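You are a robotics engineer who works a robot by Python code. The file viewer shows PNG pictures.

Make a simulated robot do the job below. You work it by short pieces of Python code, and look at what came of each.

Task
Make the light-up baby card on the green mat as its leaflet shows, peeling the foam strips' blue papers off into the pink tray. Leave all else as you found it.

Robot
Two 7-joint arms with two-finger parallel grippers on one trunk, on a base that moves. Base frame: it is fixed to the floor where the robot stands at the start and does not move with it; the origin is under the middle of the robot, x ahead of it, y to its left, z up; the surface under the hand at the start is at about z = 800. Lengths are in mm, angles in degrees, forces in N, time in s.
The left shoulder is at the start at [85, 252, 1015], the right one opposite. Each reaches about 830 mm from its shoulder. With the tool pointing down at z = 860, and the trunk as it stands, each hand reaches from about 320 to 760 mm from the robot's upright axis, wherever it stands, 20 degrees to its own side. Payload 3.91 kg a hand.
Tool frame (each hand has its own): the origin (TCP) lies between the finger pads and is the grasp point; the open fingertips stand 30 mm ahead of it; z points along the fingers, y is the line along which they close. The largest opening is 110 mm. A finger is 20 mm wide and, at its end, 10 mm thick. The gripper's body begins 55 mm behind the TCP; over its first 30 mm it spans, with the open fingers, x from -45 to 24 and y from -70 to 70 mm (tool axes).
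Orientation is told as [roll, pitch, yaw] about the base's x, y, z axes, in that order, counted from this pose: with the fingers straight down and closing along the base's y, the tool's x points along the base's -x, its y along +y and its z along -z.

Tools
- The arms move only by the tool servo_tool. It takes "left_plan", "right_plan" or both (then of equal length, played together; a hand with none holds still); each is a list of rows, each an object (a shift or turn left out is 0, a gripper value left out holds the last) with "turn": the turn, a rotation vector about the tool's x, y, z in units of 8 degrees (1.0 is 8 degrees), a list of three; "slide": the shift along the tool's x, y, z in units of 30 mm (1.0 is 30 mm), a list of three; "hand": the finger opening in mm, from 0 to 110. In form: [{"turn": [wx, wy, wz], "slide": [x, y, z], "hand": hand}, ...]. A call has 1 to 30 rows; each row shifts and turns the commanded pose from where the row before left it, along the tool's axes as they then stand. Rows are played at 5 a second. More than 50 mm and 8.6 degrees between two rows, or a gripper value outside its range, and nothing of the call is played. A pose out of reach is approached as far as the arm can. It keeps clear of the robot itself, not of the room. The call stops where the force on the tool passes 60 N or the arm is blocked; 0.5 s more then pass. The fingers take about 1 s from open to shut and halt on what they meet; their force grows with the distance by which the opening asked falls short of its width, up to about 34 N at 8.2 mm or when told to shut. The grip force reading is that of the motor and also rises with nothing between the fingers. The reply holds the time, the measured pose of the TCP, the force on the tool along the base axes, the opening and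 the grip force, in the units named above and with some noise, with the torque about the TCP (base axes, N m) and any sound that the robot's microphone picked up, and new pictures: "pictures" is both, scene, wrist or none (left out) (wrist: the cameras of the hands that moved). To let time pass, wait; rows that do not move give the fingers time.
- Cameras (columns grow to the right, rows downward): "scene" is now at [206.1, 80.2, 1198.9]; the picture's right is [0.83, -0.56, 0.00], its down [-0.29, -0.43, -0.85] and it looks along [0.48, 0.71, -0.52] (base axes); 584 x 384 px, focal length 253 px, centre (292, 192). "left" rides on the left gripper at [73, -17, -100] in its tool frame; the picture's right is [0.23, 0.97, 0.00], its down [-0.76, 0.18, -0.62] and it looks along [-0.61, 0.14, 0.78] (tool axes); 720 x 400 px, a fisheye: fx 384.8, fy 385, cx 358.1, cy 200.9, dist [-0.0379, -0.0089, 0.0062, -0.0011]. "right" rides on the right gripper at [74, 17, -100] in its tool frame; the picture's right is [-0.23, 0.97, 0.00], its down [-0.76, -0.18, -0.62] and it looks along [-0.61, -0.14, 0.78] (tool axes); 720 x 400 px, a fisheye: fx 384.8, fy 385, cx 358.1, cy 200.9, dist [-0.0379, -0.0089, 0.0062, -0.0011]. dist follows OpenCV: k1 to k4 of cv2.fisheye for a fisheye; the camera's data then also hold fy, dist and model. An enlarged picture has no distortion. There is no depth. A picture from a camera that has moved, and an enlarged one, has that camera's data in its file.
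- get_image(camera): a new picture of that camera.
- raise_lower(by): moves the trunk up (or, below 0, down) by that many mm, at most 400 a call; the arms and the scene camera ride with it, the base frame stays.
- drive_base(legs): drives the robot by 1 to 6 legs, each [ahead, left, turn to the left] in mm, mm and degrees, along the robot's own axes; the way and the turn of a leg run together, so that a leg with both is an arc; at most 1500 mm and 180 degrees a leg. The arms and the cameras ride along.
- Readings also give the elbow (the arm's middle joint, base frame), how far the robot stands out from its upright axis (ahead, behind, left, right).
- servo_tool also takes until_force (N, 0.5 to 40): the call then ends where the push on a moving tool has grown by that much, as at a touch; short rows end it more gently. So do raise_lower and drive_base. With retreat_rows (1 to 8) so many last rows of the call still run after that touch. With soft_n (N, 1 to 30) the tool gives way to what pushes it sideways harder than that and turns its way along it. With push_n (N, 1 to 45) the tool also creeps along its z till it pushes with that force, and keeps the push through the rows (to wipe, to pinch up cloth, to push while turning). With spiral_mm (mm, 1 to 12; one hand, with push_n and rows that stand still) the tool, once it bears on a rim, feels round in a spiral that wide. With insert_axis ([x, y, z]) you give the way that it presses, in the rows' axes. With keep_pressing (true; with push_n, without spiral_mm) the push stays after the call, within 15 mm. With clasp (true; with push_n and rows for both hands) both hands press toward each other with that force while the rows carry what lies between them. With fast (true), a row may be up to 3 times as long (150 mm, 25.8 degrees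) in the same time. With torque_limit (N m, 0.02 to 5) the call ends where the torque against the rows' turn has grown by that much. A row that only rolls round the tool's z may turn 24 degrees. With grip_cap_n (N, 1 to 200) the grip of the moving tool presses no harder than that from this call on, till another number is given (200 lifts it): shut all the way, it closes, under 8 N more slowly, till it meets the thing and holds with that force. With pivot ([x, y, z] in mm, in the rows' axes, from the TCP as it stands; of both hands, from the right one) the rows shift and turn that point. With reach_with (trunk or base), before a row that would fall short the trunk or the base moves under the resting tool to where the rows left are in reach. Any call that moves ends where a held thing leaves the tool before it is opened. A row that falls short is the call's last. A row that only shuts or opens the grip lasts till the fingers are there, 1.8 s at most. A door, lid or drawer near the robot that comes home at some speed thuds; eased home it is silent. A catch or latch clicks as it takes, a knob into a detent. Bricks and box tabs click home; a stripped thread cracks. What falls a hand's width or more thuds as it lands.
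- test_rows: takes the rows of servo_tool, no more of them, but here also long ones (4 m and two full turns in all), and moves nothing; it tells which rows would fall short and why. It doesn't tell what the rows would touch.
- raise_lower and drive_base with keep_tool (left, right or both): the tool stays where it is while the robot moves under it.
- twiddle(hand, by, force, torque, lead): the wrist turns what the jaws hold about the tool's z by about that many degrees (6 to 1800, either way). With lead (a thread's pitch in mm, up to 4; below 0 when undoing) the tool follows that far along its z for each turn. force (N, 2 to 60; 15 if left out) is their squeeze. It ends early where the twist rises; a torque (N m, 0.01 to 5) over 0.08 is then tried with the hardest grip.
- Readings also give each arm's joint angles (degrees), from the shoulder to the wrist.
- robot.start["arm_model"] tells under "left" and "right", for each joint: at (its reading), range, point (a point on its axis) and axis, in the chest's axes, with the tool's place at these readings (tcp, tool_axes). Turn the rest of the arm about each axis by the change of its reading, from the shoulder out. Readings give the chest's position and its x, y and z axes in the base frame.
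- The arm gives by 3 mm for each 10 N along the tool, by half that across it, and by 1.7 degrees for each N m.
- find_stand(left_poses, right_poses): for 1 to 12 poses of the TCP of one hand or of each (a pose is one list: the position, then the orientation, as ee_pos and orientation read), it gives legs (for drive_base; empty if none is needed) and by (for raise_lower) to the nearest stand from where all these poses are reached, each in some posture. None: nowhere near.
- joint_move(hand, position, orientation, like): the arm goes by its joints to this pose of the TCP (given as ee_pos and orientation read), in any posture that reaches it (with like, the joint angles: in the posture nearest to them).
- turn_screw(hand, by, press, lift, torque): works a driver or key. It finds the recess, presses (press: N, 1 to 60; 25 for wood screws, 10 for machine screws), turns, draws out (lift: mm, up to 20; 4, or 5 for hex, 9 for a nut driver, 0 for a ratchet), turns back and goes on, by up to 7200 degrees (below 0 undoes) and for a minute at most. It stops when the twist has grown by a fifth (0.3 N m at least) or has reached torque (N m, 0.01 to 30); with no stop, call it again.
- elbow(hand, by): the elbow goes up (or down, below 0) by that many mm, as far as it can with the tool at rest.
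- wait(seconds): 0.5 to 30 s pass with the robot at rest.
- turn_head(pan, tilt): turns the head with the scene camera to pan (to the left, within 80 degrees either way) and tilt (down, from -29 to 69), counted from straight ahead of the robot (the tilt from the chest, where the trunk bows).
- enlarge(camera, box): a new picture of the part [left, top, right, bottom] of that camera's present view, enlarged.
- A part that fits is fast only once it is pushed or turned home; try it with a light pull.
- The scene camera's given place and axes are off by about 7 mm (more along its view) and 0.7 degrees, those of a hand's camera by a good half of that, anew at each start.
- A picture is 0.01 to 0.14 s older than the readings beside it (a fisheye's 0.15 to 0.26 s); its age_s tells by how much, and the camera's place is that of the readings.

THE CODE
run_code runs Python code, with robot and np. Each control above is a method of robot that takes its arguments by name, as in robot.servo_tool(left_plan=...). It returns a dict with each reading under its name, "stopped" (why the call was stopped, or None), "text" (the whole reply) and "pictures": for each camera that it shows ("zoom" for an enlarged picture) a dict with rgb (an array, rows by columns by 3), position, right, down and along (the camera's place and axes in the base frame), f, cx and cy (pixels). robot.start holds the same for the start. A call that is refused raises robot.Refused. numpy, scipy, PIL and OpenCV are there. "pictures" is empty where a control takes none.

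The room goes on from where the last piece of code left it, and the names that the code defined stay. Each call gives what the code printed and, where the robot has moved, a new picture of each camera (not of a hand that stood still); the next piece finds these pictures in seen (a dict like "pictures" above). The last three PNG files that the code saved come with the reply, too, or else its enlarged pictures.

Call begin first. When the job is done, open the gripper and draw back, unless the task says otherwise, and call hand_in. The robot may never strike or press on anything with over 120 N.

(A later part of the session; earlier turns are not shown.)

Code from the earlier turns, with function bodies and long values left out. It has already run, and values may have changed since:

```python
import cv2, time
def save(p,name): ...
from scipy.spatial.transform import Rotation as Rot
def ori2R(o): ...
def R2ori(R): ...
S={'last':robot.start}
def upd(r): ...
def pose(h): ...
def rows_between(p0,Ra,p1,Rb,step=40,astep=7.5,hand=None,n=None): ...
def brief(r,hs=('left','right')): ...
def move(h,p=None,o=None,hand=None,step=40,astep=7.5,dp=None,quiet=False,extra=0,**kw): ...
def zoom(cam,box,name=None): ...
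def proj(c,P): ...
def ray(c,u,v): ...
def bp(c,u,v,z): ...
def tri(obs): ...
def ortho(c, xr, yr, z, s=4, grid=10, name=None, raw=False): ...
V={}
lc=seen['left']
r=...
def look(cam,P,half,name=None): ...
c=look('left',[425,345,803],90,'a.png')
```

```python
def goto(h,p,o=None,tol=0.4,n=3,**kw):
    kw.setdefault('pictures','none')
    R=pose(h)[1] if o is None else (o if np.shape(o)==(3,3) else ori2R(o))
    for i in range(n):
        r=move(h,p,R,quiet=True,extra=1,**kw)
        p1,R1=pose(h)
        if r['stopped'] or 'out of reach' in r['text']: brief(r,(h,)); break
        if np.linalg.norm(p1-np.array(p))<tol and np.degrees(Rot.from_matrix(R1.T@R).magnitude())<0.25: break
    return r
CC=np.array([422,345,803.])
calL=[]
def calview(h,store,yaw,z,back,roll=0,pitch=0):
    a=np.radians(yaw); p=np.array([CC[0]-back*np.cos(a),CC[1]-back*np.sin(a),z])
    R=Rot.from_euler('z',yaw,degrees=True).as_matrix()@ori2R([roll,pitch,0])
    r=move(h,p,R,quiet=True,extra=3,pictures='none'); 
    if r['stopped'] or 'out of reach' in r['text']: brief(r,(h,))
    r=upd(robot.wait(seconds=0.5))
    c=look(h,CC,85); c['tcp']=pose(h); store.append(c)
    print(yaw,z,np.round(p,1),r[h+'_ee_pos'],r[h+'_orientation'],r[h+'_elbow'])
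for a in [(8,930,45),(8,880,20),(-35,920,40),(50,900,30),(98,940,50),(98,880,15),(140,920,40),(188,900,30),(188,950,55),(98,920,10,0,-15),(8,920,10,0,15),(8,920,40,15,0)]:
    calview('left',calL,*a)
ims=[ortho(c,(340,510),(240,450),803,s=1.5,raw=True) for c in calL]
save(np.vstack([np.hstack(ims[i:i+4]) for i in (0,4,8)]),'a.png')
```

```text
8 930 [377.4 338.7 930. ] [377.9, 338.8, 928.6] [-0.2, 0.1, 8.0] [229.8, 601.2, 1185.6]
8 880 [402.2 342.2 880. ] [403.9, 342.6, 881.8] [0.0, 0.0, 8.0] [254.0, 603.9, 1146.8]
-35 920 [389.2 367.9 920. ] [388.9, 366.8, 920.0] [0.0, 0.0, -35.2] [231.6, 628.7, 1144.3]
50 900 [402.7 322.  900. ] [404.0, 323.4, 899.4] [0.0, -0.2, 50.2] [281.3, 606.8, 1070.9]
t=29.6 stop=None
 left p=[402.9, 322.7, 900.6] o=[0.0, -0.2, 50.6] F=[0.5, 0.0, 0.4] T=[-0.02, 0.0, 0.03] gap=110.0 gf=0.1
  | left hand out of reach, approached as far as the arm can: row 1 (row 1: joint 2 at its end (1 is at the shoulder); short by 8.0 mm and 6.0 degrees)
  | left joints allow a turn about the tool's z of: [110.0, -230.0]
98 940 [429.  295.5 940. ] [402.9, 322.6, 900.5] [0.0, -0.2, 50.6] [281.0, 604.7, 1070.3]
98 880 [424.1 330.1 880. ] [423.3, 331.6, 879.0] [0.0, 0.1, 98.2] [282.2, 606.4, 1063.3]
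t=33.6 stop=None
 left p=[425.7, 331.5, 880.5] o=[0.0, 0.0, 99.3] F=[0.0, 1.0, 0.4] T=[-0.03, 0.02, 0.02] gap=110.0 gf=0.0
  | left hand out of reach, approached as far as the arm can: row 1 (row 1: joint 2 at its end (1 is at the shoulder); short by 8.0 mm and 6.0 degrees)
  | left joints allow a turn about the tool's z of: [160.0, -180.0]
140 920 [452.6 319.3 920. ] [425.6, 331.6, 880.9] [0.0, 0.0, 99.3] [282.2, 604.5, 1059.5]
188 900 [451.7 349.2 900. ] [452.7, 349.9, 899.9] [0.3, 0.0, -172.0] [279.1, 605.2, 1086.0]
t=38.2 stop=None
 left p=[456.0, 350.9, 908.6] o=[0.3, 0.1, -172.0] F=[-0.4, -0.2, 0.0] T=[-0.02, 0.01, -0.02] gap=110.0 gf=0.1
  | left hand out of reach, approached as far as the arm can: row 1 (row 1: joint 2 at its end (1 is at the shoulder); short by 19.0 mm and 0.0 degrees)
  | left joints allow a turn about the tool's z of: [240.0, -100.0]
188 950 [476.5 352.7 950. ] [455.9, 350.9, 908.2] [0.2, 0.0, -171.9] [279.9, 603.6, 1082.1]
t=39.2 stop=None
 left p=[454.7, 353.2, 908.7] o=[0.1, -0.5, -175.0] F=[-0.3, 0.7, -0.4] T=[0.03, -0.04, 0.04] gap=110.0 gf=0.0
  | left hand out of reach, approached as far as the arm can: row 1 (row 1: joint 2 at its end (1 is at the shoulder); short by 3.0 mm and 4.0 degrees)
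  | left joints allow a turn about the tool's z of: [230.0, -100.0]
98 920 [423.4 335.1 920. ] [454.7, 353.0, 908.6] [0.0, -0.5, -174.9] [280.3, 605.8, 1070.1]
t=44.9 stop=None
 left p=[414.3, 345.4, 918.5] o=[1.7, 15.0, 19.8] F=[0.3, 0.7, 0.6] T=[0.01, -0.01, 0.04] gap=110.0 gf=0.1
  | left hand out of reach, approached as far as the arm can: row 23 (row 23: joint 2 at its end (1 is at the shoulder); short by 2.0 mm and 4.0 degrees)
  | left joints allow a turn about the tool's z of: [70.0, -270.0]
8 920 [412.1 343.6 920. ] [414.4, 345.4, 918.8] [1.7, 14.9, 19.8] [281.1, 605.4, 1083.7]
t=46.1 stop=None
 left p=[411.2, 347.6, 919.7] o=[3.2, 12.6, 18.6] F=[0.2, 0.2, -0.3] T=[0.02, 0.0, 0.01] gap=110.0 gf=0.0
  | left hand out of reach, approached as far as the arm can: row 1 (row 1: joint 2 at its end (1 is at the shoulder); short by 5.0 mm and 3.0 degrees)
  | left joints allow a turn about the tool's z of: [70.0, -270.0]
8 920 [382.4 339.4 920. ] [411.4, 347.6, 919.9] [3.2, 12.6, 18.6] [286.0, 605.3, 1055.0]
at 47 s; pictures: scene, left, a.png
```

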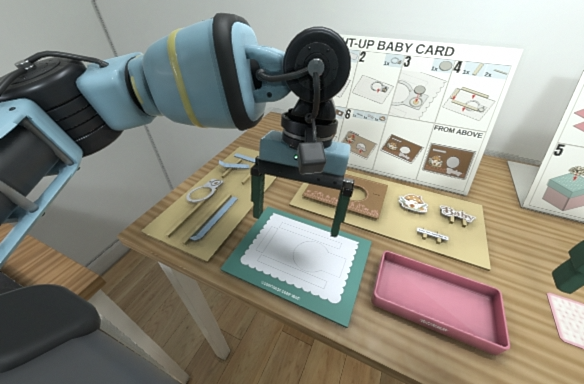

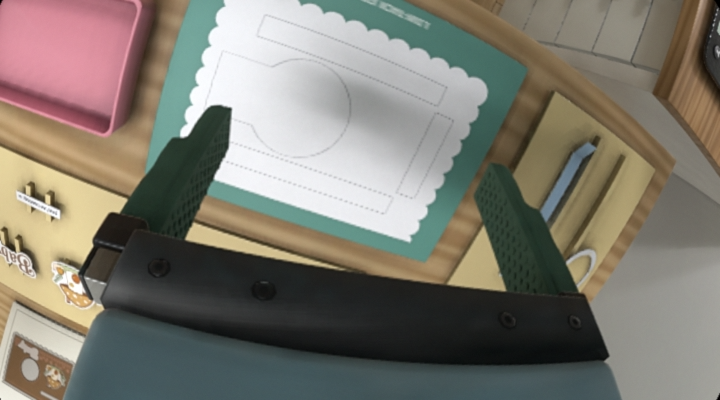

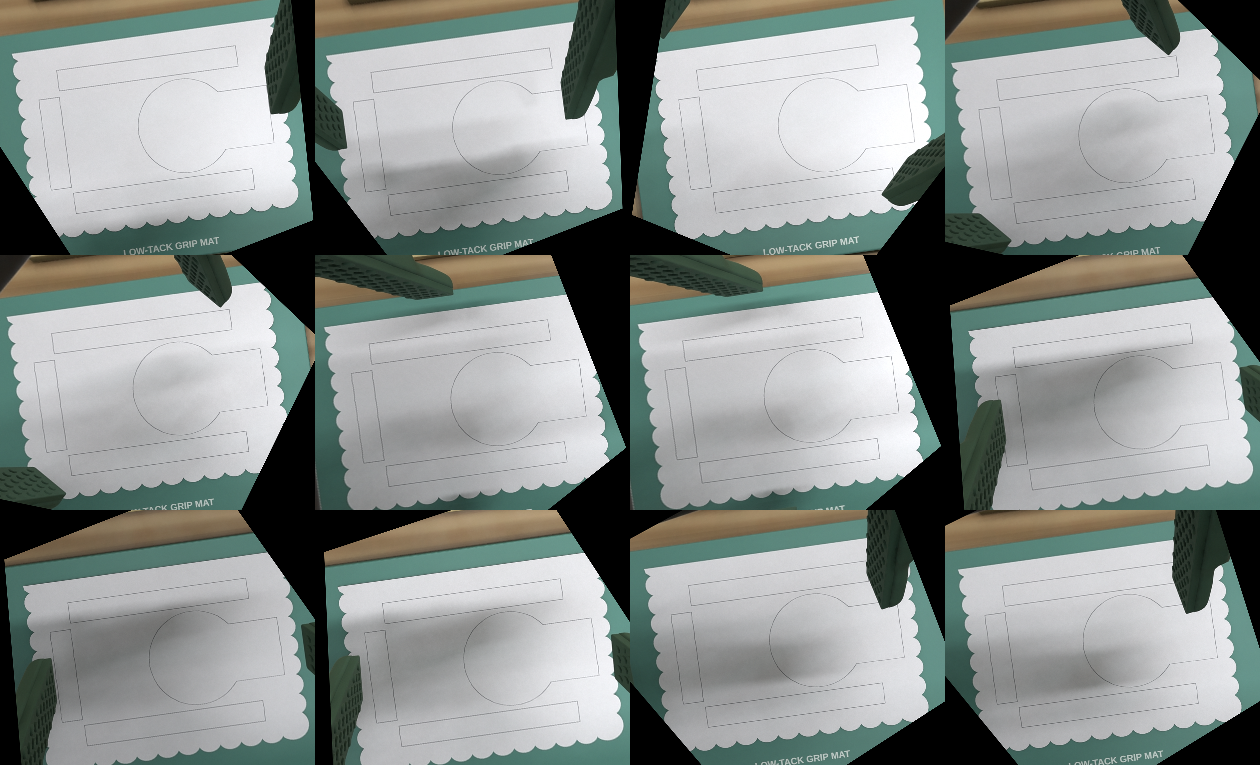

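```python
print(S['last']['text'])
from scipy.optimize import least_squares
from scipy import ndimage as ndi
# rough corners from reference ortho (s=4, xr top 510, yr left 450)
def px2xy(u,v,x1=510,y1=450,s=4): return np.array([x1-v/s,y1-u/s])
rects=[[(149,187),(627,120),(635,175),(157,242)],[(195,515),(672,449),(680,503),(202,570)],[(102,266),(157,259),(190,500),(136,507)]]
ref=[np.array([px2xy(*p) for p in r_]) for r_ in rects]
def lineimg(im,s):
    g=cv2.cvtColor(im,cv2.COLOR_RGB2GRAY).astype(np.float32)
    k=cv2.getStructuringElement(cv2.MORPH_ELLIPSE,(int(2*s)|1,int(2*s)|1))
    bh=cv2.morphologyEx(cv2.GaussianBlur(g,(0,0),0.7),cv2.MORPH_BLACKHAT,k)
    white=(cv2.GaussianBlur(im.min(2).astype(np.float32),(0,0),s*0.7)>95)
    white=ndi.binary_erosion(white,iterations=int(s*1.5))
    return np.clip(bh-4,0,40)*white
XR=(330,520);YR=(235,455);SS=5
def xy2px(P): return np.stack([(YR[1]-P[...,1])*SS-.5,(XR[1]-P[...,0])*SS-.5],-1)
def pxy(q): return np.stack([XR[1]-(q[...,1]+.5)/SS,YR[1]-(q[...,0]+.5)/SS],-1)
def detect(c,z=803):
    im=ortho(c,XR,YR,z,s=SS,raw=True); L=lineimg(im,SS)
    T=np.zeros_like(L)
    for r_ in ref: cv2.polylines(T,[np.round(xy2px(r_)).astype(np.int32)],True,1.0,1)
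    Tb=cv2.GaussianBlur(T,(0,0),4); Lb=cv2.GaussianBlur(L,(0,0),4)
    m=70; res=cv2.matchTemplate(Lb,Tb[m:-m,m:-m],cv2.TM_CCORR); _,_,_,mx=cv2.minMaxLoc(res); sh=np.array(mx)-m
    out=[]
    for r_ in ref:
        q=xy2px(r_)+sh; lines=[]
        for i in range(4):
            a,b=q[i],q[(i+1)%4]; ln=np.linalg.norm(b-a); t=(b-a)/ln; n=np.array([-t[1],t[0]])
            ss=np.arange(12,ln-12,2.); ww=np.arange(-11,11.1,.5)
            G=a+ss[:,None,None]*t+ww[None,:,None]*n
            v=ndi.map_coordinates(L,[G[...,1],G[...,0]],order=1)
            ok=v.max(1)>8
            if ok.sum()<0.45*len(ss): lines.append(None); continue
            w=np.clip(v-0.4*v.max(1,keepdims=True),0,None); off=(w*ww).sum(1)/(w.sum(1)+1e-9)
            for _ in range(3):
                pf=np.polyfit(ss[ok],off[ok],1); e=np.abs(off-np.polyval(pf,ss)); ok&=e<max(0.8,2.5*np.median(e[ok]))
            lines.append((a+pf[1]*n,t+pf[0]*n))
        for i in range(4):
            l1,l2=lines[i-1],lines[i]
            if l1 is None or l2 is None: out.append([np.nan,np.nan]); continue
            s_=np.linalg.solve(np.array([l1[1],-l2[1]]).T,l2[0]-l1[0]); out.append(pxy(l1[0]+s_[0]*l1[1]))
    out=np.array(out)
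    return proj(c,np.c_[out,np.full(len(out),z)]),out
def corr(c,x):
    Rc=np.array([c['right'],c['down'],c['along']]).T
    U,_,Vt=np.linalg.svd(Rc); Rc=U@Vt
    R2=Rc@Rot.from_rotvec(np.radians(x[3:6])).as_matrix()
    d=dict(c); d['position']=np.array(c['position'])+Rc@x[:3]; d['right'],d['down'],d['along']=R2.T
    return d
def calib(views,fixP=None):
    obs=[detect(c)[0] for c in views]
    P0=np.vstack(ref)
    def f(x):
        P=np.c_[x[7:].reshape(-1,2),np.full(12,x[6])] if fixP is None else fixP
        e=[]
        for c,o in zip(views,obs):
            d=(proj(corr(c,x),P)-o)/c['f']*np.linalg.norm(P-c['position'],axis=1)[:,None]
            e.append(d[~np.isnan(d)])
        return np.r_[np.concatenate(e),x[:3]*0.03,x[3:6]*0.3]
    x0=np.r_[np.zeros(6),803,P0.ravel()] if fixP is None else np.zeros(6)
    s=least_squares(f,x0,loss='soft_l1',f_scale=0.3)
    J=s.jac; cov=np.linalg.pinv(J.T@J)*np.mean(s.fun**2)
    print('rms',np.sqrt(np.mean(s.fun**2)),'x',np.round(s.x[:7],2),'sd',np.round(np.sqrt(np.diag(cov))[:7],2))
    return s.x
xL=calib(calL)
PC=np.c_[xL[7:].reshape(-1,2),np.full(12,xL[6])]; print(np.round(PC,1))
for c in calL:
    o=detect(corr(c,xL),xL[6])[1]; print(np.round(np.nanmean(o-PC[:,:2],0),2),np.isnan(o[:,0]).sum())
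```

```text
t: 46.6
left_ee_pos: [411.4, 347.6, 919.9]
left_orientation: [3.2, 12.6, 18.6]
left_force: [0.3, -0.4, 0.2]
left_mean force: [-0.08, 0.54, 0.04]
left_torque: [-0.01, 0.02, 0.04]
left_finger_gap: 110.0
left_grasp_force: 0.0
left_joint angles: [-48.1, 146.8, 95.8, 102.3, -69.8, 103.2, -97.4]
left_elbow: [286.0, 605.3, 1055.0]
right_ee_pos: [424.1, 10.9, 1000.5]
right_orientation: [0.3, -0.1, 8.1]
right_force: [0.7, 0.1, 0.5]
right_mean force: [-0.43, -0.23, -0.08]
right_torque: [0.0, -0.02, 0.02]
right_finger_gap: 110.3
right_grasp_force: 0.0
right_joint angles: [143.4, 46.6, -80.2, 116.0, -67.7, 104.5, -106.6]
right_elbow: [353.5, -278.1, 1101.7]
trunk travel left (down, up): [-277.0, 237.0]
robot x, y, heading: [-32.0, 146.4, 8.2]
stands out: [562.0, 319.0, 475.0, 541.0]
chest position: [36.9, 156.2, 1029.2]
chest axes: [[0.8129, 0.1159, -0.5708], [-0.1411, 0.99, 0.0], [0.565, 0.0805, 0.8211]]
head pan, tilt: [24.9, 41.9]
rms 0.6987856596015709 x [-4.9200e+00 -7.9000e-01 -6.1700e+00  6.0000e-01  1.1000e+00 -6.8000e-01
  8.0801e+02] sd [1.65 1.75 3.57 0.28 0.5  0.81 1.39]
[[453.5 408.1 808. ]
 [471.9 291.3 808. ]
 [458.6 288.8 808. ]
 [440.1 406.4 808. ]
 [373.4 395.7 808. ]
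 [391.8 278.2 808. ]
 [378.3 276.4 808. ]
 [360.  393.4 808. ]
 [434.  419.5 808. ]
 [436.  406.1 808. ]
 [377.2 396.8 808. ]
 [375.  410.2 808. ]]
[0.53 0.74] 0
[-0.03  0.45] 0
[ 0.62 -0.31] 2
[-1.48 -0.34] 0
[ 0.01 -0.04] 2
[-0.51 -1.02] 2
[1.77 0.21] 2
[-0.04  0.37] 4
[-0.25  0.11] 0
[-0.34  0.09] 0
[ 0.42 -0.85] 2
[ 0.02 -0.13] 2
at 47 s; pictures: none, as the robot has not moved
```

```python
ims=[]
for c in calL:
    o=detect(c)[1]; print(np.round(np.nanmean(o-np.vstack(ref),0),2),np.round(np.nanstd(o-np.vstack(ref),0),2),np.round(c['position'],1),c['age_s'], np.round(c['tcp'][1].T@(c['position']-c['tcp'][0]),1))
    im=ortho(c,XR,YR,803,s=SS,raw=True).copy()
    for q in xy2px(o):
        if not np.isnan(q[0]): cv2.circle(im,(int(q[0]),int(q[1])),9,(255,0,0),3)
    ims.append(cv2.resize(im,None,fx=.33,fy=.33,interpolation=cv2.INTER_AREA))
save(np.vstack([np.hstack(ims[i:i+4]) for i in (0,4,8)]),'a.png')
```

```text
[-0.16 -0.22] [0.17 0.21] [ 309.9  312.4 1030.1] 0.23 [  71.2  -17.  -101.3]
[-1.49  0.24] [0.23 0.25] [331.6 315.2 981.6] 0.236 [ 75.4 -17.1 -99.8]
[ 0.17 -6.87] [0.12 0.19] [ 320.4  393.6 1020.6] 0.245 [  71.4  -17.6 -100.6]
[-6.75  2.85] [0.24 0.2 ] [ 367.8  254.9 1000. ] 0.243 [  75.4  -16.  -100.9]
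[-5.31  3.24] [0.45 0.51] [370.3 256.  999. ] 0.229 [ 71.8 -17.1 -98.8]
[-12.35   1.44] [0.37 0.23] [450.8 260.7 979.8] 0.223 [  74.3  -17.1 -100.7]
[-10.25   2.65] [0.51 0.4 ] [454.9 263.1 980.2] 0.228 [ 72.3 -17.8 -99.3]
[-14.65  -7.3 ] [0.38 0.57] [521.  377.6 998.9] 0.225 [ 71.5 -17.4 -99.1]
[-14.96  -7.52] [0.19 0.3 ] [ 523.7  378.6 1008. ] 0.245 [ 71.  -17.5 -99.9]
code16:4: RuntimeWarning: Mean of empty slice
  o=detect(c)[1]; print(np.round(np.nanmean(o-np.vstack(ref),0),2),np.round(np.nanstd(o-np.vstack(ref),0),2),np.round(c['position'],1),c['age_s'], np.round(c['tcp'][1].T@(c['position']-c['tcp'][0]),1))
numpy/lib/_nanfunctions_impl.py:2015: RuntimeWarning: Degrees of freedom <= 0 for slice.
  var = nanvar(a, axis=axis, dtype=dtype, out=out, ddof=ddof,
[nan nan] [nan nan] [ 526.6  376.4 1007.2] 0.233 [ 72.8 -16.9 -99.2]
[-3.01 -1.38] [0.38 0.55] [ 379.2  311.  1034.1] 0.221 [  72.9  -17.5 -100.5]
[-3.24 -0.46] [0.46 0.7 ] [ 371.1  310.2 1030.6] 0.229 [ 73.1 -17.1 -98.2]
at 47 s; pictures: a.png
```

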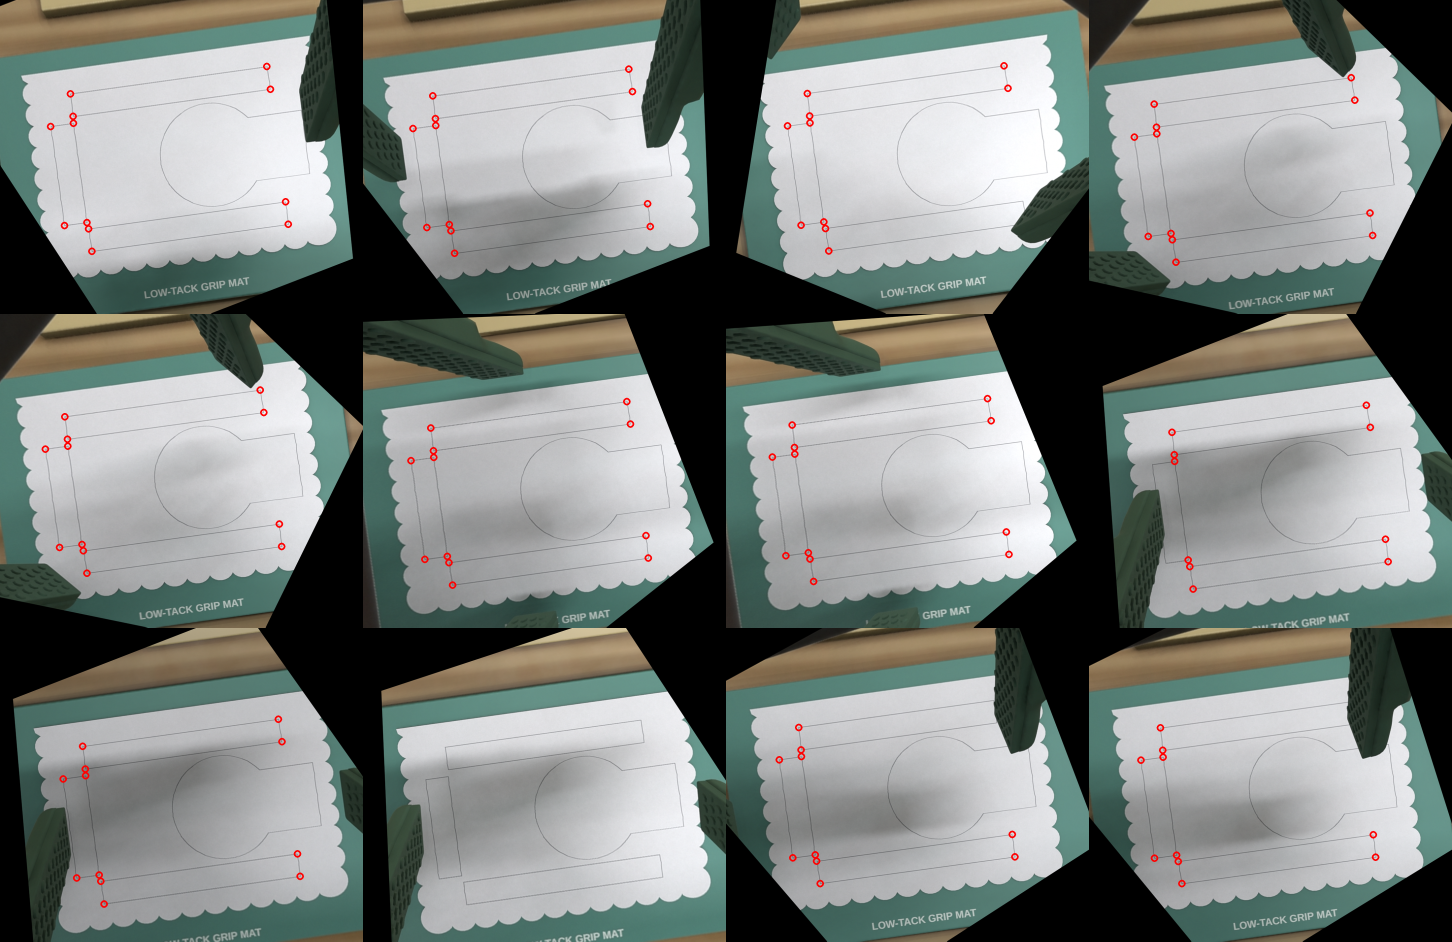

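```python
def ortho3(M):
    U,_,Vt=np.linalg.svd(M); return U@Vt
for c in calL:
    Rc=np.array([c['right'],c['down'],c['along']]).T
    print(np.round((c['tcp'][1].T@Rc).T.ravel(),4))
MNT={'left':(np.array([73,-17,-100.]),ortho3(np.mean([c['tcp'][1].T@np.array([c['right'],c['down'],c['along']]).T for c in calL],0)))}
def fromtcp(c,h,tcp=None):
    p,R=c['tcp'] if tcp is None else tcp
    d=dict(c); d['position']=p+R@MNT[h][0]; d['right'],d['down'],d['along']=(R@MNT[h][1]).T; return d
def detect2(c,z=803):
    # centre search by trying a few shifts
    best=None
    for sh in ([0,0],[-10,-3]):
        d=dict(c); d['position']=np.array(c['position'])-np.r_[sh,0]
        uv,o=detect(d,z); n=np.isfinite(o[:,0]).sum()
        if best is None or n>best[0]: best=(n,uv)
    return best[1]
for c in calL: c['obs']=detect2(c)
def calib(views,fixP=None):
    P0=np.vstack(ref)
    def f(x,pr=False):
        P=np.c_[x[7:].reshape(-1,2),np.full(12,x[6])] if fixP is None else fixP
        e=[]
        for c in views:
            d=(proj(corr(c,x),P)-c['obs'])/c['f']*np.linalg.norm(P-c['position'],axis=1)[:,None]
            if pr: print(np.round(np.nanmean(d,0),2),end=' ')
            e.append(d[~np.isnan(d)])
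        return np.r_[np.concatenate(e),x[:3]*0.1,x[3:6]*1]
    x0=np.r_[np.zeros(6),803,P0.ravel()] if fixP is None else np.zeros(6)
    s=least_squares(f,x0); f(s.x,True)
    J=s.jac; cov=np.linalg.pinv(J.T@J)*np.mean(s.fun**2)
    print('\nrms',np.sqrt(np.mean(s.fun**2)),'x',np.round(s.x[:9],2),'sd',np.round(np.sqrt(np.diag(cov))[:7],2))
    return s.x
np.set_printoptions(suppress=True,linewidth=150)
xa=calib(calL)
xb=calib([fromtcp(c,'left') for c in calL])
```

```text
[ 2.264e-01  9.740e-01 -9.000e-04 -7.637e-01  1.769e-01 -6.209e-01
 -6.046e-01  1.414e-01  7.840e-01]
[ 0.2274  0.9738 -0.0039 -0.7602  0.175  -0.6258 -0.6088  0.1453  0.7799]
[ 2.281e-01  9.737e-01 -7.000e-04 -7.618e-01  1.781e-01 -6.229e-01
 -6.062e-01  1.426e-01  7.823e-01]
[ 2.259e-01  9.741e-01 -7.000e-04 -7.629e-01  1.764e-01 -6.220e-01
 -6.059e-01  1.409e-01  7.830e-01]
[ 2.289e-01  9.734e-01  1.000e-04 -7.616e-01  1.792e-01 -6.226e-01
 -6.061e-01  1.425e-01  7.825e-01]
[ 2.263e-01  9.741e-01  5.000e-04 -7.619e-01  1.773e-01 -6.229e-01
 -6.068e-01  1.406e-01  7.822e-01]
[ 2.243e-01  9.745e-01 -1.000e-04 -7.624e-01  1.754e-01 -6.229e-01
 -6.071e-01  1.398e-01  7.823e-01]
[ 0.2295  0.9733  0.0011 -0.762   0.1804 -0.622  -0.6056  0.1418  0.7831]
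[ 2.267e-01  9.740e-01  4.000e-04 -7.624e-01  1.777e-01 -6.222e-01
 -6.060e-01  1.408e-01  7.829e-01]
[ 0.2269  0.9739  0.0028 -0.7596  0.1787 -0.6254 -0.6096  0.1397  0.7803]
[ 0.2266  0.9741  0.0033 -0.7614  0.1793 -0.6229 -0.6073  0.1387  0.7823]
[ 2.285e-01  9.735e-01  6.000e-04 -7.612e-01  1.790e-01 -6.234e-01
 -6.070e-01  1.420e-01  7.819e-01]
[-0.33 -0.74] [-0.7  -0.24] [ 0.11 -0.69] [-1.23  0.86] [-0.04 -0.14] [-1.04  0.59] [1.56 0.25] [0.33 0.1 ] [ 0.17 -0.11] [ 0.18 -0.23] [1.06 0.18] [0.19 0.17] 
rms 0.6637052328717286 x [ -3.28  -0.5   -7.32   0.62   0.62  -0.19 807.97 454.41 408.03] sd [0.73 0.81 1.85 0.14 0.22 0.36 0.75]
[-0.32  0.56] [ 0.8  -0.95] [0.11 0.88] [ 0.28 -0.95] [-0.33  0.08] [-1.06 -0.2 ] [0.16 0.29] [0.3  0.14] [-0.3   0.58] [ 0.06 -0.29] [0.06 0.47] [ 0.37 -0.5 ] 
rms 0.5595596306108972 x [ -3.43  -4.43 -12.06  -0.42   0.67  -0.62 807.08 455.43 409.85] sd [0.62 0.68 1.58 0.12 0.18 0.29 0.64]
at 47 s; pictures: none, as the robot has not moved
```

```python
r=move('left',[400,430,1000],[0,0,8],pictures='none')
print(r['left_joint angles'],r['left_elbow'])
try:
    r=upd(robot.joint_move(hand='left',position=[400,430,1000],orientation=[0,0,8],like=[140,45,-80,115,-68,104,-100]))
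    print(r['text'])
except robot.Refused as e: print(e)
```

```text
t=47.6 stop=None
 left p=[398.3, 431.9, 996.6] o=[-0.3, 0.1, 8.1] F=[0.3, -0.9, -0.4] T=[0.0, 0.02, -0.01] gap=110.0 gf=0.1
  | left joints allow a turn about the tool's z of: [60.0, -300.0]
[-31.2, 132.0, 90.1, 109.6, -68.3, 100.9, -116.0] [207.2, 664.8, 1117.7]
t: 54.4
left_ee_pos: [399.7, 430.8, 1000.1]
left_orientation: [-0.1, -0.1, 7.9]
left_force: [-0.1, -0.1, -0.3]
left_torque: [-0.02, 0.03, 0.01]
left_finger_gap: 110.0
left_grasp_force: 0.0
left_joint angles: [136.0, 46.3, -74.1, 109.4, -73.8, 109.7, -113.1]
left_elbow: [227.4, 661.6, 1077.7]
right_ee_pos: [424.2, 10.8, 1000.7]
right_orientation: [0.3, -0.2, 8.1]
right_force: [-0.3, -0.7, 0.2]
right_torque: [-0.02, -0.01, 0.0]
right_finger_gap: 110.3
right_grasp_force: 0.0
right_joint angles: [142.6, 46.6, -80.0, 116.1, -68.2, 104.5, -106.5]
right_elbow: [353.1, -276.7, 1102.1]
trunk travel left (down, up): [-277.0, 237.0]
robot x, y, heading: [-32.0, 146.4, 8.2]
stands out: [515.0, 318.0, 545.0, 542.0]
chest position: [34.8, 155.4, 1031.4]
chest axes: [[0.8146, 0.1162, -0.5682], [-0.1411, 0.99, 0.0001], [0.5625, 0.0801, 0.8229]]
head pan, tilt: [24.9, 41.9]
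at 54 s; pictures: scene, left
```

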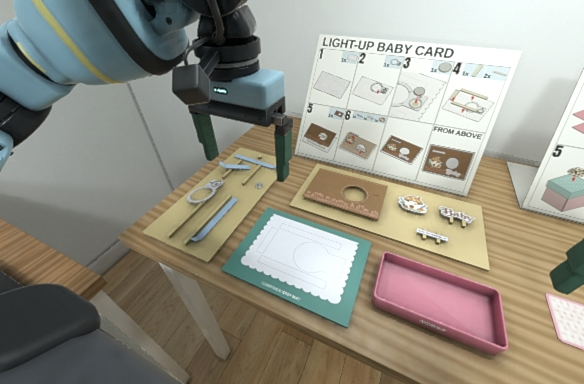

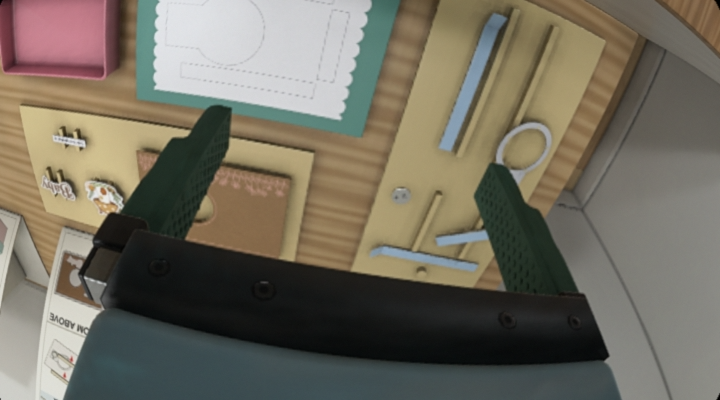

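```python
CMD={'left':(np.array([400,430,1000.]),ori2R([0,0,8])),'right':pose('right')}
def cmove(h,p=None,o=None,hand=None,step=40,astep=7.5,dp=None,quiet=True,extra=1,**kw):
    kw.setdefault('pictures','none')
    p0,Ra=CMD[h]
    if p is None: p=p0+(np.array(dp,float) if dp is not None else 0)
    p=np.array(p,float)
    Rb=Ra if o is None else (o if np.shape(o)==(3,3) else ori2R(o))
    rows=rows_between(p0,Ra,p,Rb,step,astep,hand)+[{}]*extra
    bad=False
    while rows:
        r=upd(robot.servo_tool(**{h+'_plan':rows[:30]},**kw)); rows=rows[30:]
        if r['stopped'] or 'out of reach' in r['text']: bad=True; break
    CMD[h]=pose(h) if bad else (p,Rb)
    if bad or not quiet: brief(r,(h,))
    return r
def perr(h):
    p,R=pose(h); return np.round(p-CMD[h][0],1),np.round(np.degrees(Rot.from_matrix(R@CMD[h][1].T).as_rotvec()),2)
CC=np.array([415,342,807.])
def calview(h,store,yaw,z,back,roll=0,pitch=0):
    a=np.radians(yaw); p=np.array([CC[0]-back*np.cos(a),CC[1]-back*np.sin(a),z])
    R=Rot.from_euler('z',yaw,degrees=True).as_matrix()@ori2R([roll,pitch,0])
    r=cmove(h,p,R,extra=4)
    c=look(h,CC,85); c['tcp']=pose(h); c['cmd']=CMD[h]; c['obs']=detect2(c); store.append(c)
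    print(yaw,z,*perr(h),np.round(c['position']-(CMD[h][0]+CMD[h][1]@MNT[h][0]),1),r[h+'_joint angles'],np.isfinite(c['obs'][:,0]).sum())
calL2=[]
for a in [(8,900,30),(8,880,10),(8,900,30),(8,880,10),(8,900,30),(8,950,55),(-35,900,30),(53,900,30),(98,900,30),(98,950,55),(98,875,10),(143,900,30),(188,900,30),(188,950,55),(230,900,30),(98,900,0,0,15),(98,900,50,0,-15),(8,900,0,0,15),(8,900,50,0,-15),(8,900,30,15,0),(8,900,30,-15,0),(8,900,30)]:
    calview('left',calL2,*a)
```

```text
8 900 [-1.7 -2.5  0.1] [-0.18 -0.13 -0.1 ] [-2.  -0.9 -0.7] [130.8, 36.9, -84.4, 118.4, -81.2, 95.7, -98.0] 12
8 880 [0.1 1.8 1.6] [-0.18 -0.13 -0.1 ] [-0.5  0.7  1.6] [130.3, 36.3, -87.0, 114.6, -83.4, 93.7, -101.6] 12
8 900 [-1.1  1.  -0.2] [-0.18 -0.13 -0.1 ] [-0.9 -0.8  0.2] [132.2, 37.1, -85.0, 118.2, -80.4, 95.4, -98.4] 12
8 880 [-1.   1.4  0. ] [-0.18 -0.13 -0.1 ] [-0.9  1.8 -0.8] [129.8, 36.6, -86.5, 114.8, -83.6, 94.1, -101.7] 12
8 900 [0.  0.2 0.3] [-0.18 -0.13 -0.1 ] [-1.1  1.8 -0.3] [131.6, 37.2, -84.6, 118.2, -80.8, 95.7, -98.4] 12
8 950 [-0.   1.   0.3] [-0.18 -0.13 -0.1 ] [-1.3  0.4 -0.7] [137.8, 37.3, -81.0, 120.2, -72.6, 99.0, -95.1] 12
-35 900 [-0.4 -0.9 -0.9] [ 0.08 -0.06  0.1 ] [-0.5 -1.  -0.3] [129.4, 39.8, -81.5, 117.7, -81.7, 98.4, -144.5] 10
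53 900 [-0.1  0.2  0.1] [-0.18 -0.24 -0.  ] [ 0.6  2.2 -0.6] [133.5, 33.1, -86.4, 114.5, -80.1, 94.3, -53.1] 12
98 900 [0.3 0.7 0. ] [-0.01  0.1  -0.  ] [ 0.9 -0.3 -0.9] [135.1, 30.6, -89.2, 109.3, -79.6, 92.8, -11.1] 12
98 950 [-0.1 -0.5 -0.7] [-0.01  0.1  -0.  ] [-0.1  0.8  0. ] [138.9, 25.9, -85.8, 104.5, -74.9, 96.7, -10.1] 12
98 875 [-0.4  1.2  1.9] [-0.01  0.1   0.1 ] [-1.5  1.4  0.8] [133.6, 34.4, -91.1, 112.0, -81.9, 90.9, -12.5] 12
143 900 [ 0.  -0.   0.4] [-0.06 -0.08 -0.1 ] [-1.2  0.1  0.5] [136.4, 31.0, -91.6, 105.5, -79.3, 91.5, 29.3] 10
188 900 [ 0.3 -0.3  0.8] [-0.09 -0.11 -0.3 ] [ 1.7  1.1 -0.1] [137.7, 33.6, -94.2, 104.9, -78.8, 90.1, 70.6] 10
188 950 [1.4 0.1 1.7] [ 0.03 -0.2  -0.3 ] [0.6 0.5 2.4] [141.1, 30.8, -91.3, 96.1, -75.2, 95.5, 65.4] 12
230 900 [-1.   2.   0.9] [-0.14 -0.01 -0.2 ] [-1.2  1.1  0.3] [141.6, 37.3, -97.5, 108.1, -76.6, 88.4, 111.4] 12
98 900 [-1.2  1.1  0. ] [-0.2  -0.03  0.  ] [-0.5  0.1  0.6] [130.1, 43.7, -85.3, 114.6, -78.0, 81.6, -18.8] 12
98 900 [ 0.3 -0.6  0.8] [-0.16 -0.32  0.02] [-1.1 -0.1  1.2] [139.5, 19.0, -96.1, 102.9, -78.8, 100.4, -7.6] 12
8 900 [-1.3  0.7  0. ] [ 0.06 -0.4   0.2 ] [-2.3  0.9  0.7] [127.0, 32.4, -82.8, 101.1, -72.2, 102.8, -108.4] 12
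8 900 [-0.2 -0.9  0.9] [-0.29 -0.04  0.12] [-0.6  0.1  0.9] [130.8, 38.9, -82.2, 131.9, -93.9, 95.9, -87.7] 12
8 900 [0.2 0.4 0.7] [-0.23  0.17  0.  ] [0.9 1.4 0.4] [138.2, 28.6, -92.9, 114.0, -79.1, 103.3, -95.4] 10
8 900 [0.2 1.9 1.1] [ 0.13 -0.18  0.  ] [0.4 1.4 2. ] [128.9, 45.5, -82.0, 121.1, -78.5, 83.3, -103.8] 10
8 900 [-0.2  1.4  0.7] [ 0.32 -0.16 -0.2 ] [-1.6  0.1  0.5] [134.4, 37.2, -87.4, 118.2, -79.5, 93.9, -98.7] 12
at 96 s; pictures: scene, left, 161_zoom.png, 164_zoom.png, 167_zoom.png
```

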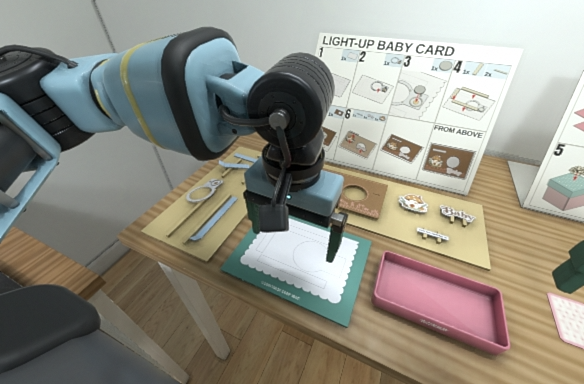

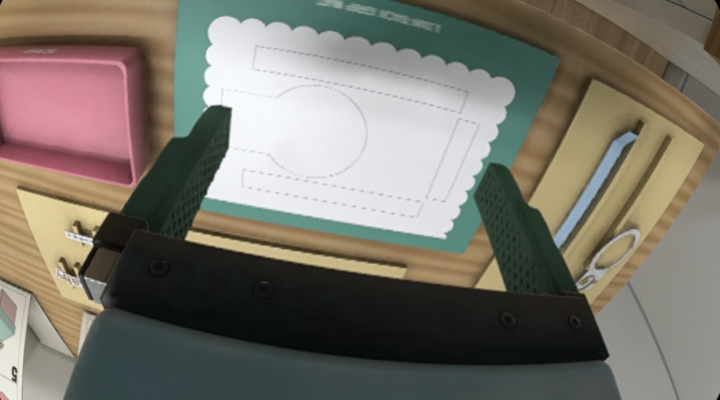

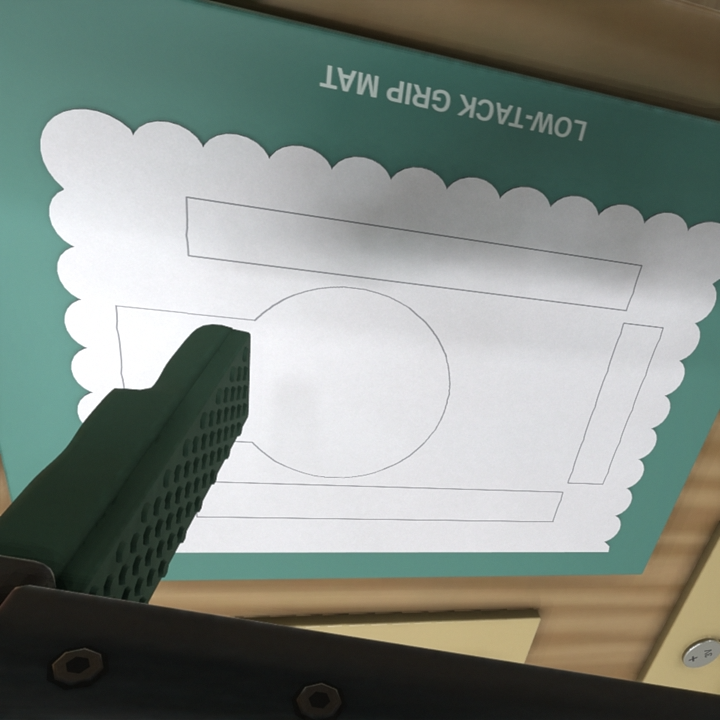

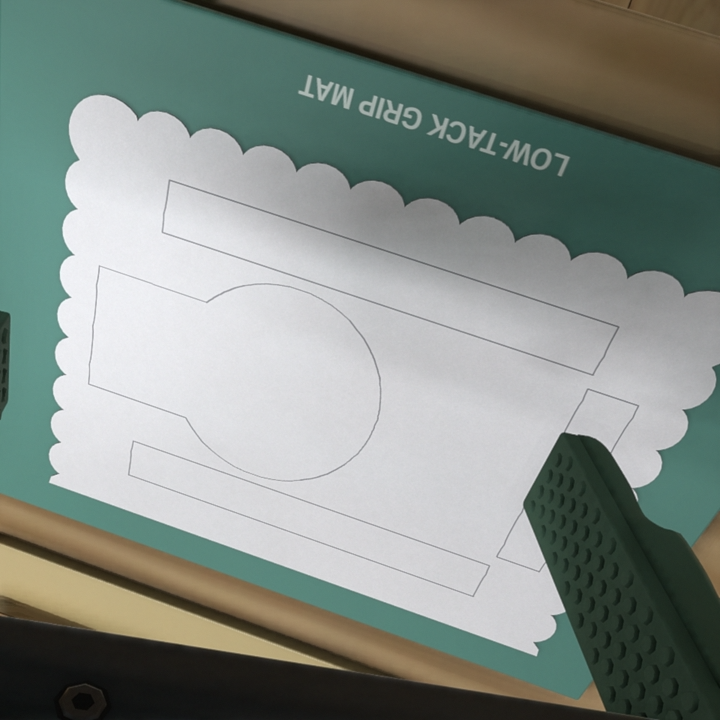

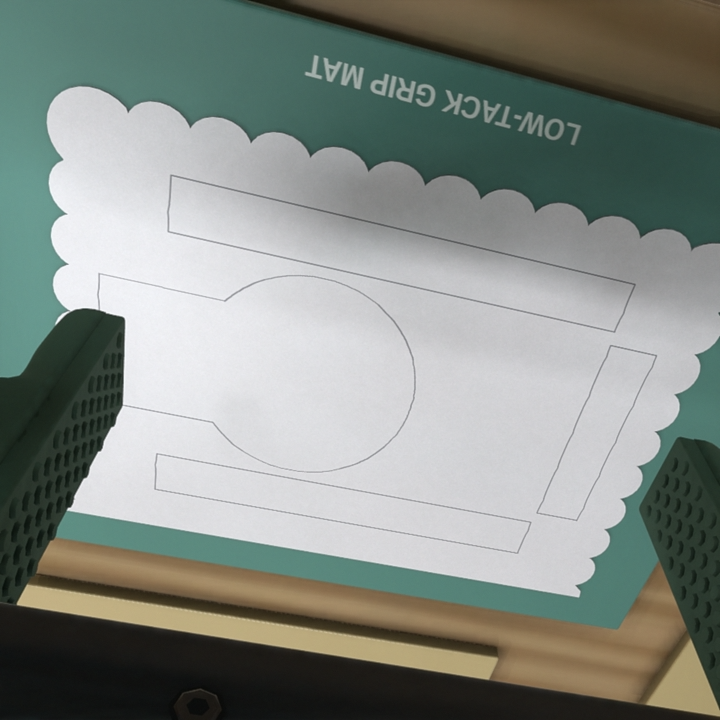

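```python
xa=calib(calL2)
xb=calib([fromtcp(c,'left') for c in calL2])
xc=calib([fromtcp(c,'left',c['cmd']) for c in calL2])
```

```text
[-0.54  0.05] [-0.45 -0.41] [1.14 0.03] [0.5  0.23] [-1.37  0.05] [-0.25  0.95] [1.01 0.07] [ 0.12 -0.7 ] [0.63 0.31] [0.01 0.03] [-0.46 -0.56] [-1.01 -0.49] [0.19 1.6 ] [ 0.05 -0.75] [ 0.31 -0.2 ] [-0.14  0.72] [0.33 0.26] [-0.45 -0.24] [0.15 0.54] [ 0.14 -0.6 ] [-0.06 -1.28] [0.23 0.27] 
rms 0.6160979683536817 x [ -4.08  -2.4  -11.18  -0.09   0.97  -0.95 808.51 454.04 409.73] sd [0.36 0.37 0.85 0.07 0.1  0.16 0.34]
[ 1.02 -0.01] [-1.42 -1.18] [-0.71  0.7 ] [0.23 0.75] [ 0.92 -0.26] [-0.01 -0.63] [1.21 0.61] [-0.5   0.79] [ 0.4  -0.88] [-0.16  1.19] [ 0.53 -0.53] [-0.63  0.41] [-0.68 -0.62] [-0.27  0.13] [0.73 0.56] [-0.87 -0.58] [1.01 0.37] [-0.11  0.37] [0.67 0.24] [-0.37 -0.23] [-0.53 -0.57] [-0.6  -0.78] 
rms 0.6967062678432209 x [ -3.55  -3.84  -9.86  -0.22   0.8   -0.71 806.91 454.42 409.57] sd [0.4  0.41 0.96 0.08 0.11 0.18 0.39]
[-1.42 -2.19] [-0.6   0.08] [-0.18  0.01] [1.03 0.13] [ 0.27 -0.04] [-0.    0.37] [-0.03  0.31] [-0.97  0.49] [ 0.12 -0.68] [0.59 0.64] [0.57 1.04] [-0.3   0.11] [ 0.26 -0.68] [ 0.38 -0.64] [-0.6  -0.07] [ 0.1  -0.18] [ 0.36 -0.09] [ 0.64 -0.3 ] [-1.07  0.35] [-0.33  0.31] [0.42 0.81] [0.76 0.37] 
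rms 0.6610183912620121 x [ -3.13  -1.25 -11.42   0.2    0.54   0.   807.89 455.42 408.75] sd [0.39 0.4  0.92 0.08 0.11 0.18 0.36]
at 96 s; pictures: none, as the robot has not moved
```

```python
def avgpose(c,h):
    Rc=ortho3(np.array([c['right'],c['down'],c['along']]).T); Rt=Rc@MNT[h][1].T
    L=[(np.array(c['position'])-Rt@MNT[h][0],Rt),c['tcp']]+([c['cmd']] if 'cmd' in c else [])
    return np.mean([l[0] for l in L],0),ortho3(np.mean([l[1] for l in L],0))
xd=calib([fromtcp(c,'left',avgpose(c,'left')) for c in calL+calL2])
XC={'left':xd[:6]}
def toolcam(c,h):
    return corr(fromtcp(c,h,(np.zeros(3),np.eye(3))),XC[h])
FV={}
for g in (110,60,20):
    cmove('left',hand=g,extra=5)
    c=robot.get_image(camera='left')['pictures']['left']
    tc=toolcam(c,'left')
    ims=[]
    for sgn in (-1,1):
        uv=proj(tc,[0,sgn*g/2,27]); z_=zoom('left',[uv[0]-45,uv[1]-45,uv[0]+45,uv[1]+45]); FV[g,sgn]=z_
        im=z_['rgb'].copy(); t2=toolcam(z_,'left')
        for x in (-10,10):
            for zz in (30,20):
                q=proj(t2,[x,sgn*g/2,zz]); cv2.circle(im,(int(q[0]),int(q[1])),4,(255,0,0) if zz==30 else (255,255,0),-1)
        ims.append(im)
    save(np.hstack(ims),'f%d.png'%g); print(S['last']['left_finger_gap'])
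```

```text
[-0.39 -0.37] [ 0.04 -0.81] [-0.03 -0.19] [-0.46 -0.25] [-0.18 -0.2 ] [-1.02  0.12] [0.88 0.22] [0.16 0.06] [-0.24  0.17] [-0.05 -0.32] [0.53 0.07] [ 0.27 -0.42] [-0.3 -0.6] [-0.82 -0.41] [0.1  0.36] [0.59 0.46] [-0.05  0.04] [-0.06  0.4 ] [0.8  0.46] [-0.46  0.27] [ 0.39 -0.38] [0.17 0.7 ] [ 0.2  -0.01] [-0.6   0.02] [0.05 0.12] [ 0.19 -0.35] [0.3  0.15] [-0.32  0.11] [0.59 0.14] [0.02 0.16] [-0.05  0.39] [-0.3  -0.05] [ 0.08 -0.22] [0.15 0.08] 
rms 0.3939884108159793 x [ -3.57  -2.65 -10.21   0.02   0.75  -0.52 807.39 454.71 409.2 ] sd [0.2  0.21 0.45 0.04 0.06 0.09 0.18]
110.0
60.4
20.2
at 101 s; pictures: scene, left, f110.png, f60.png, f20.png
```

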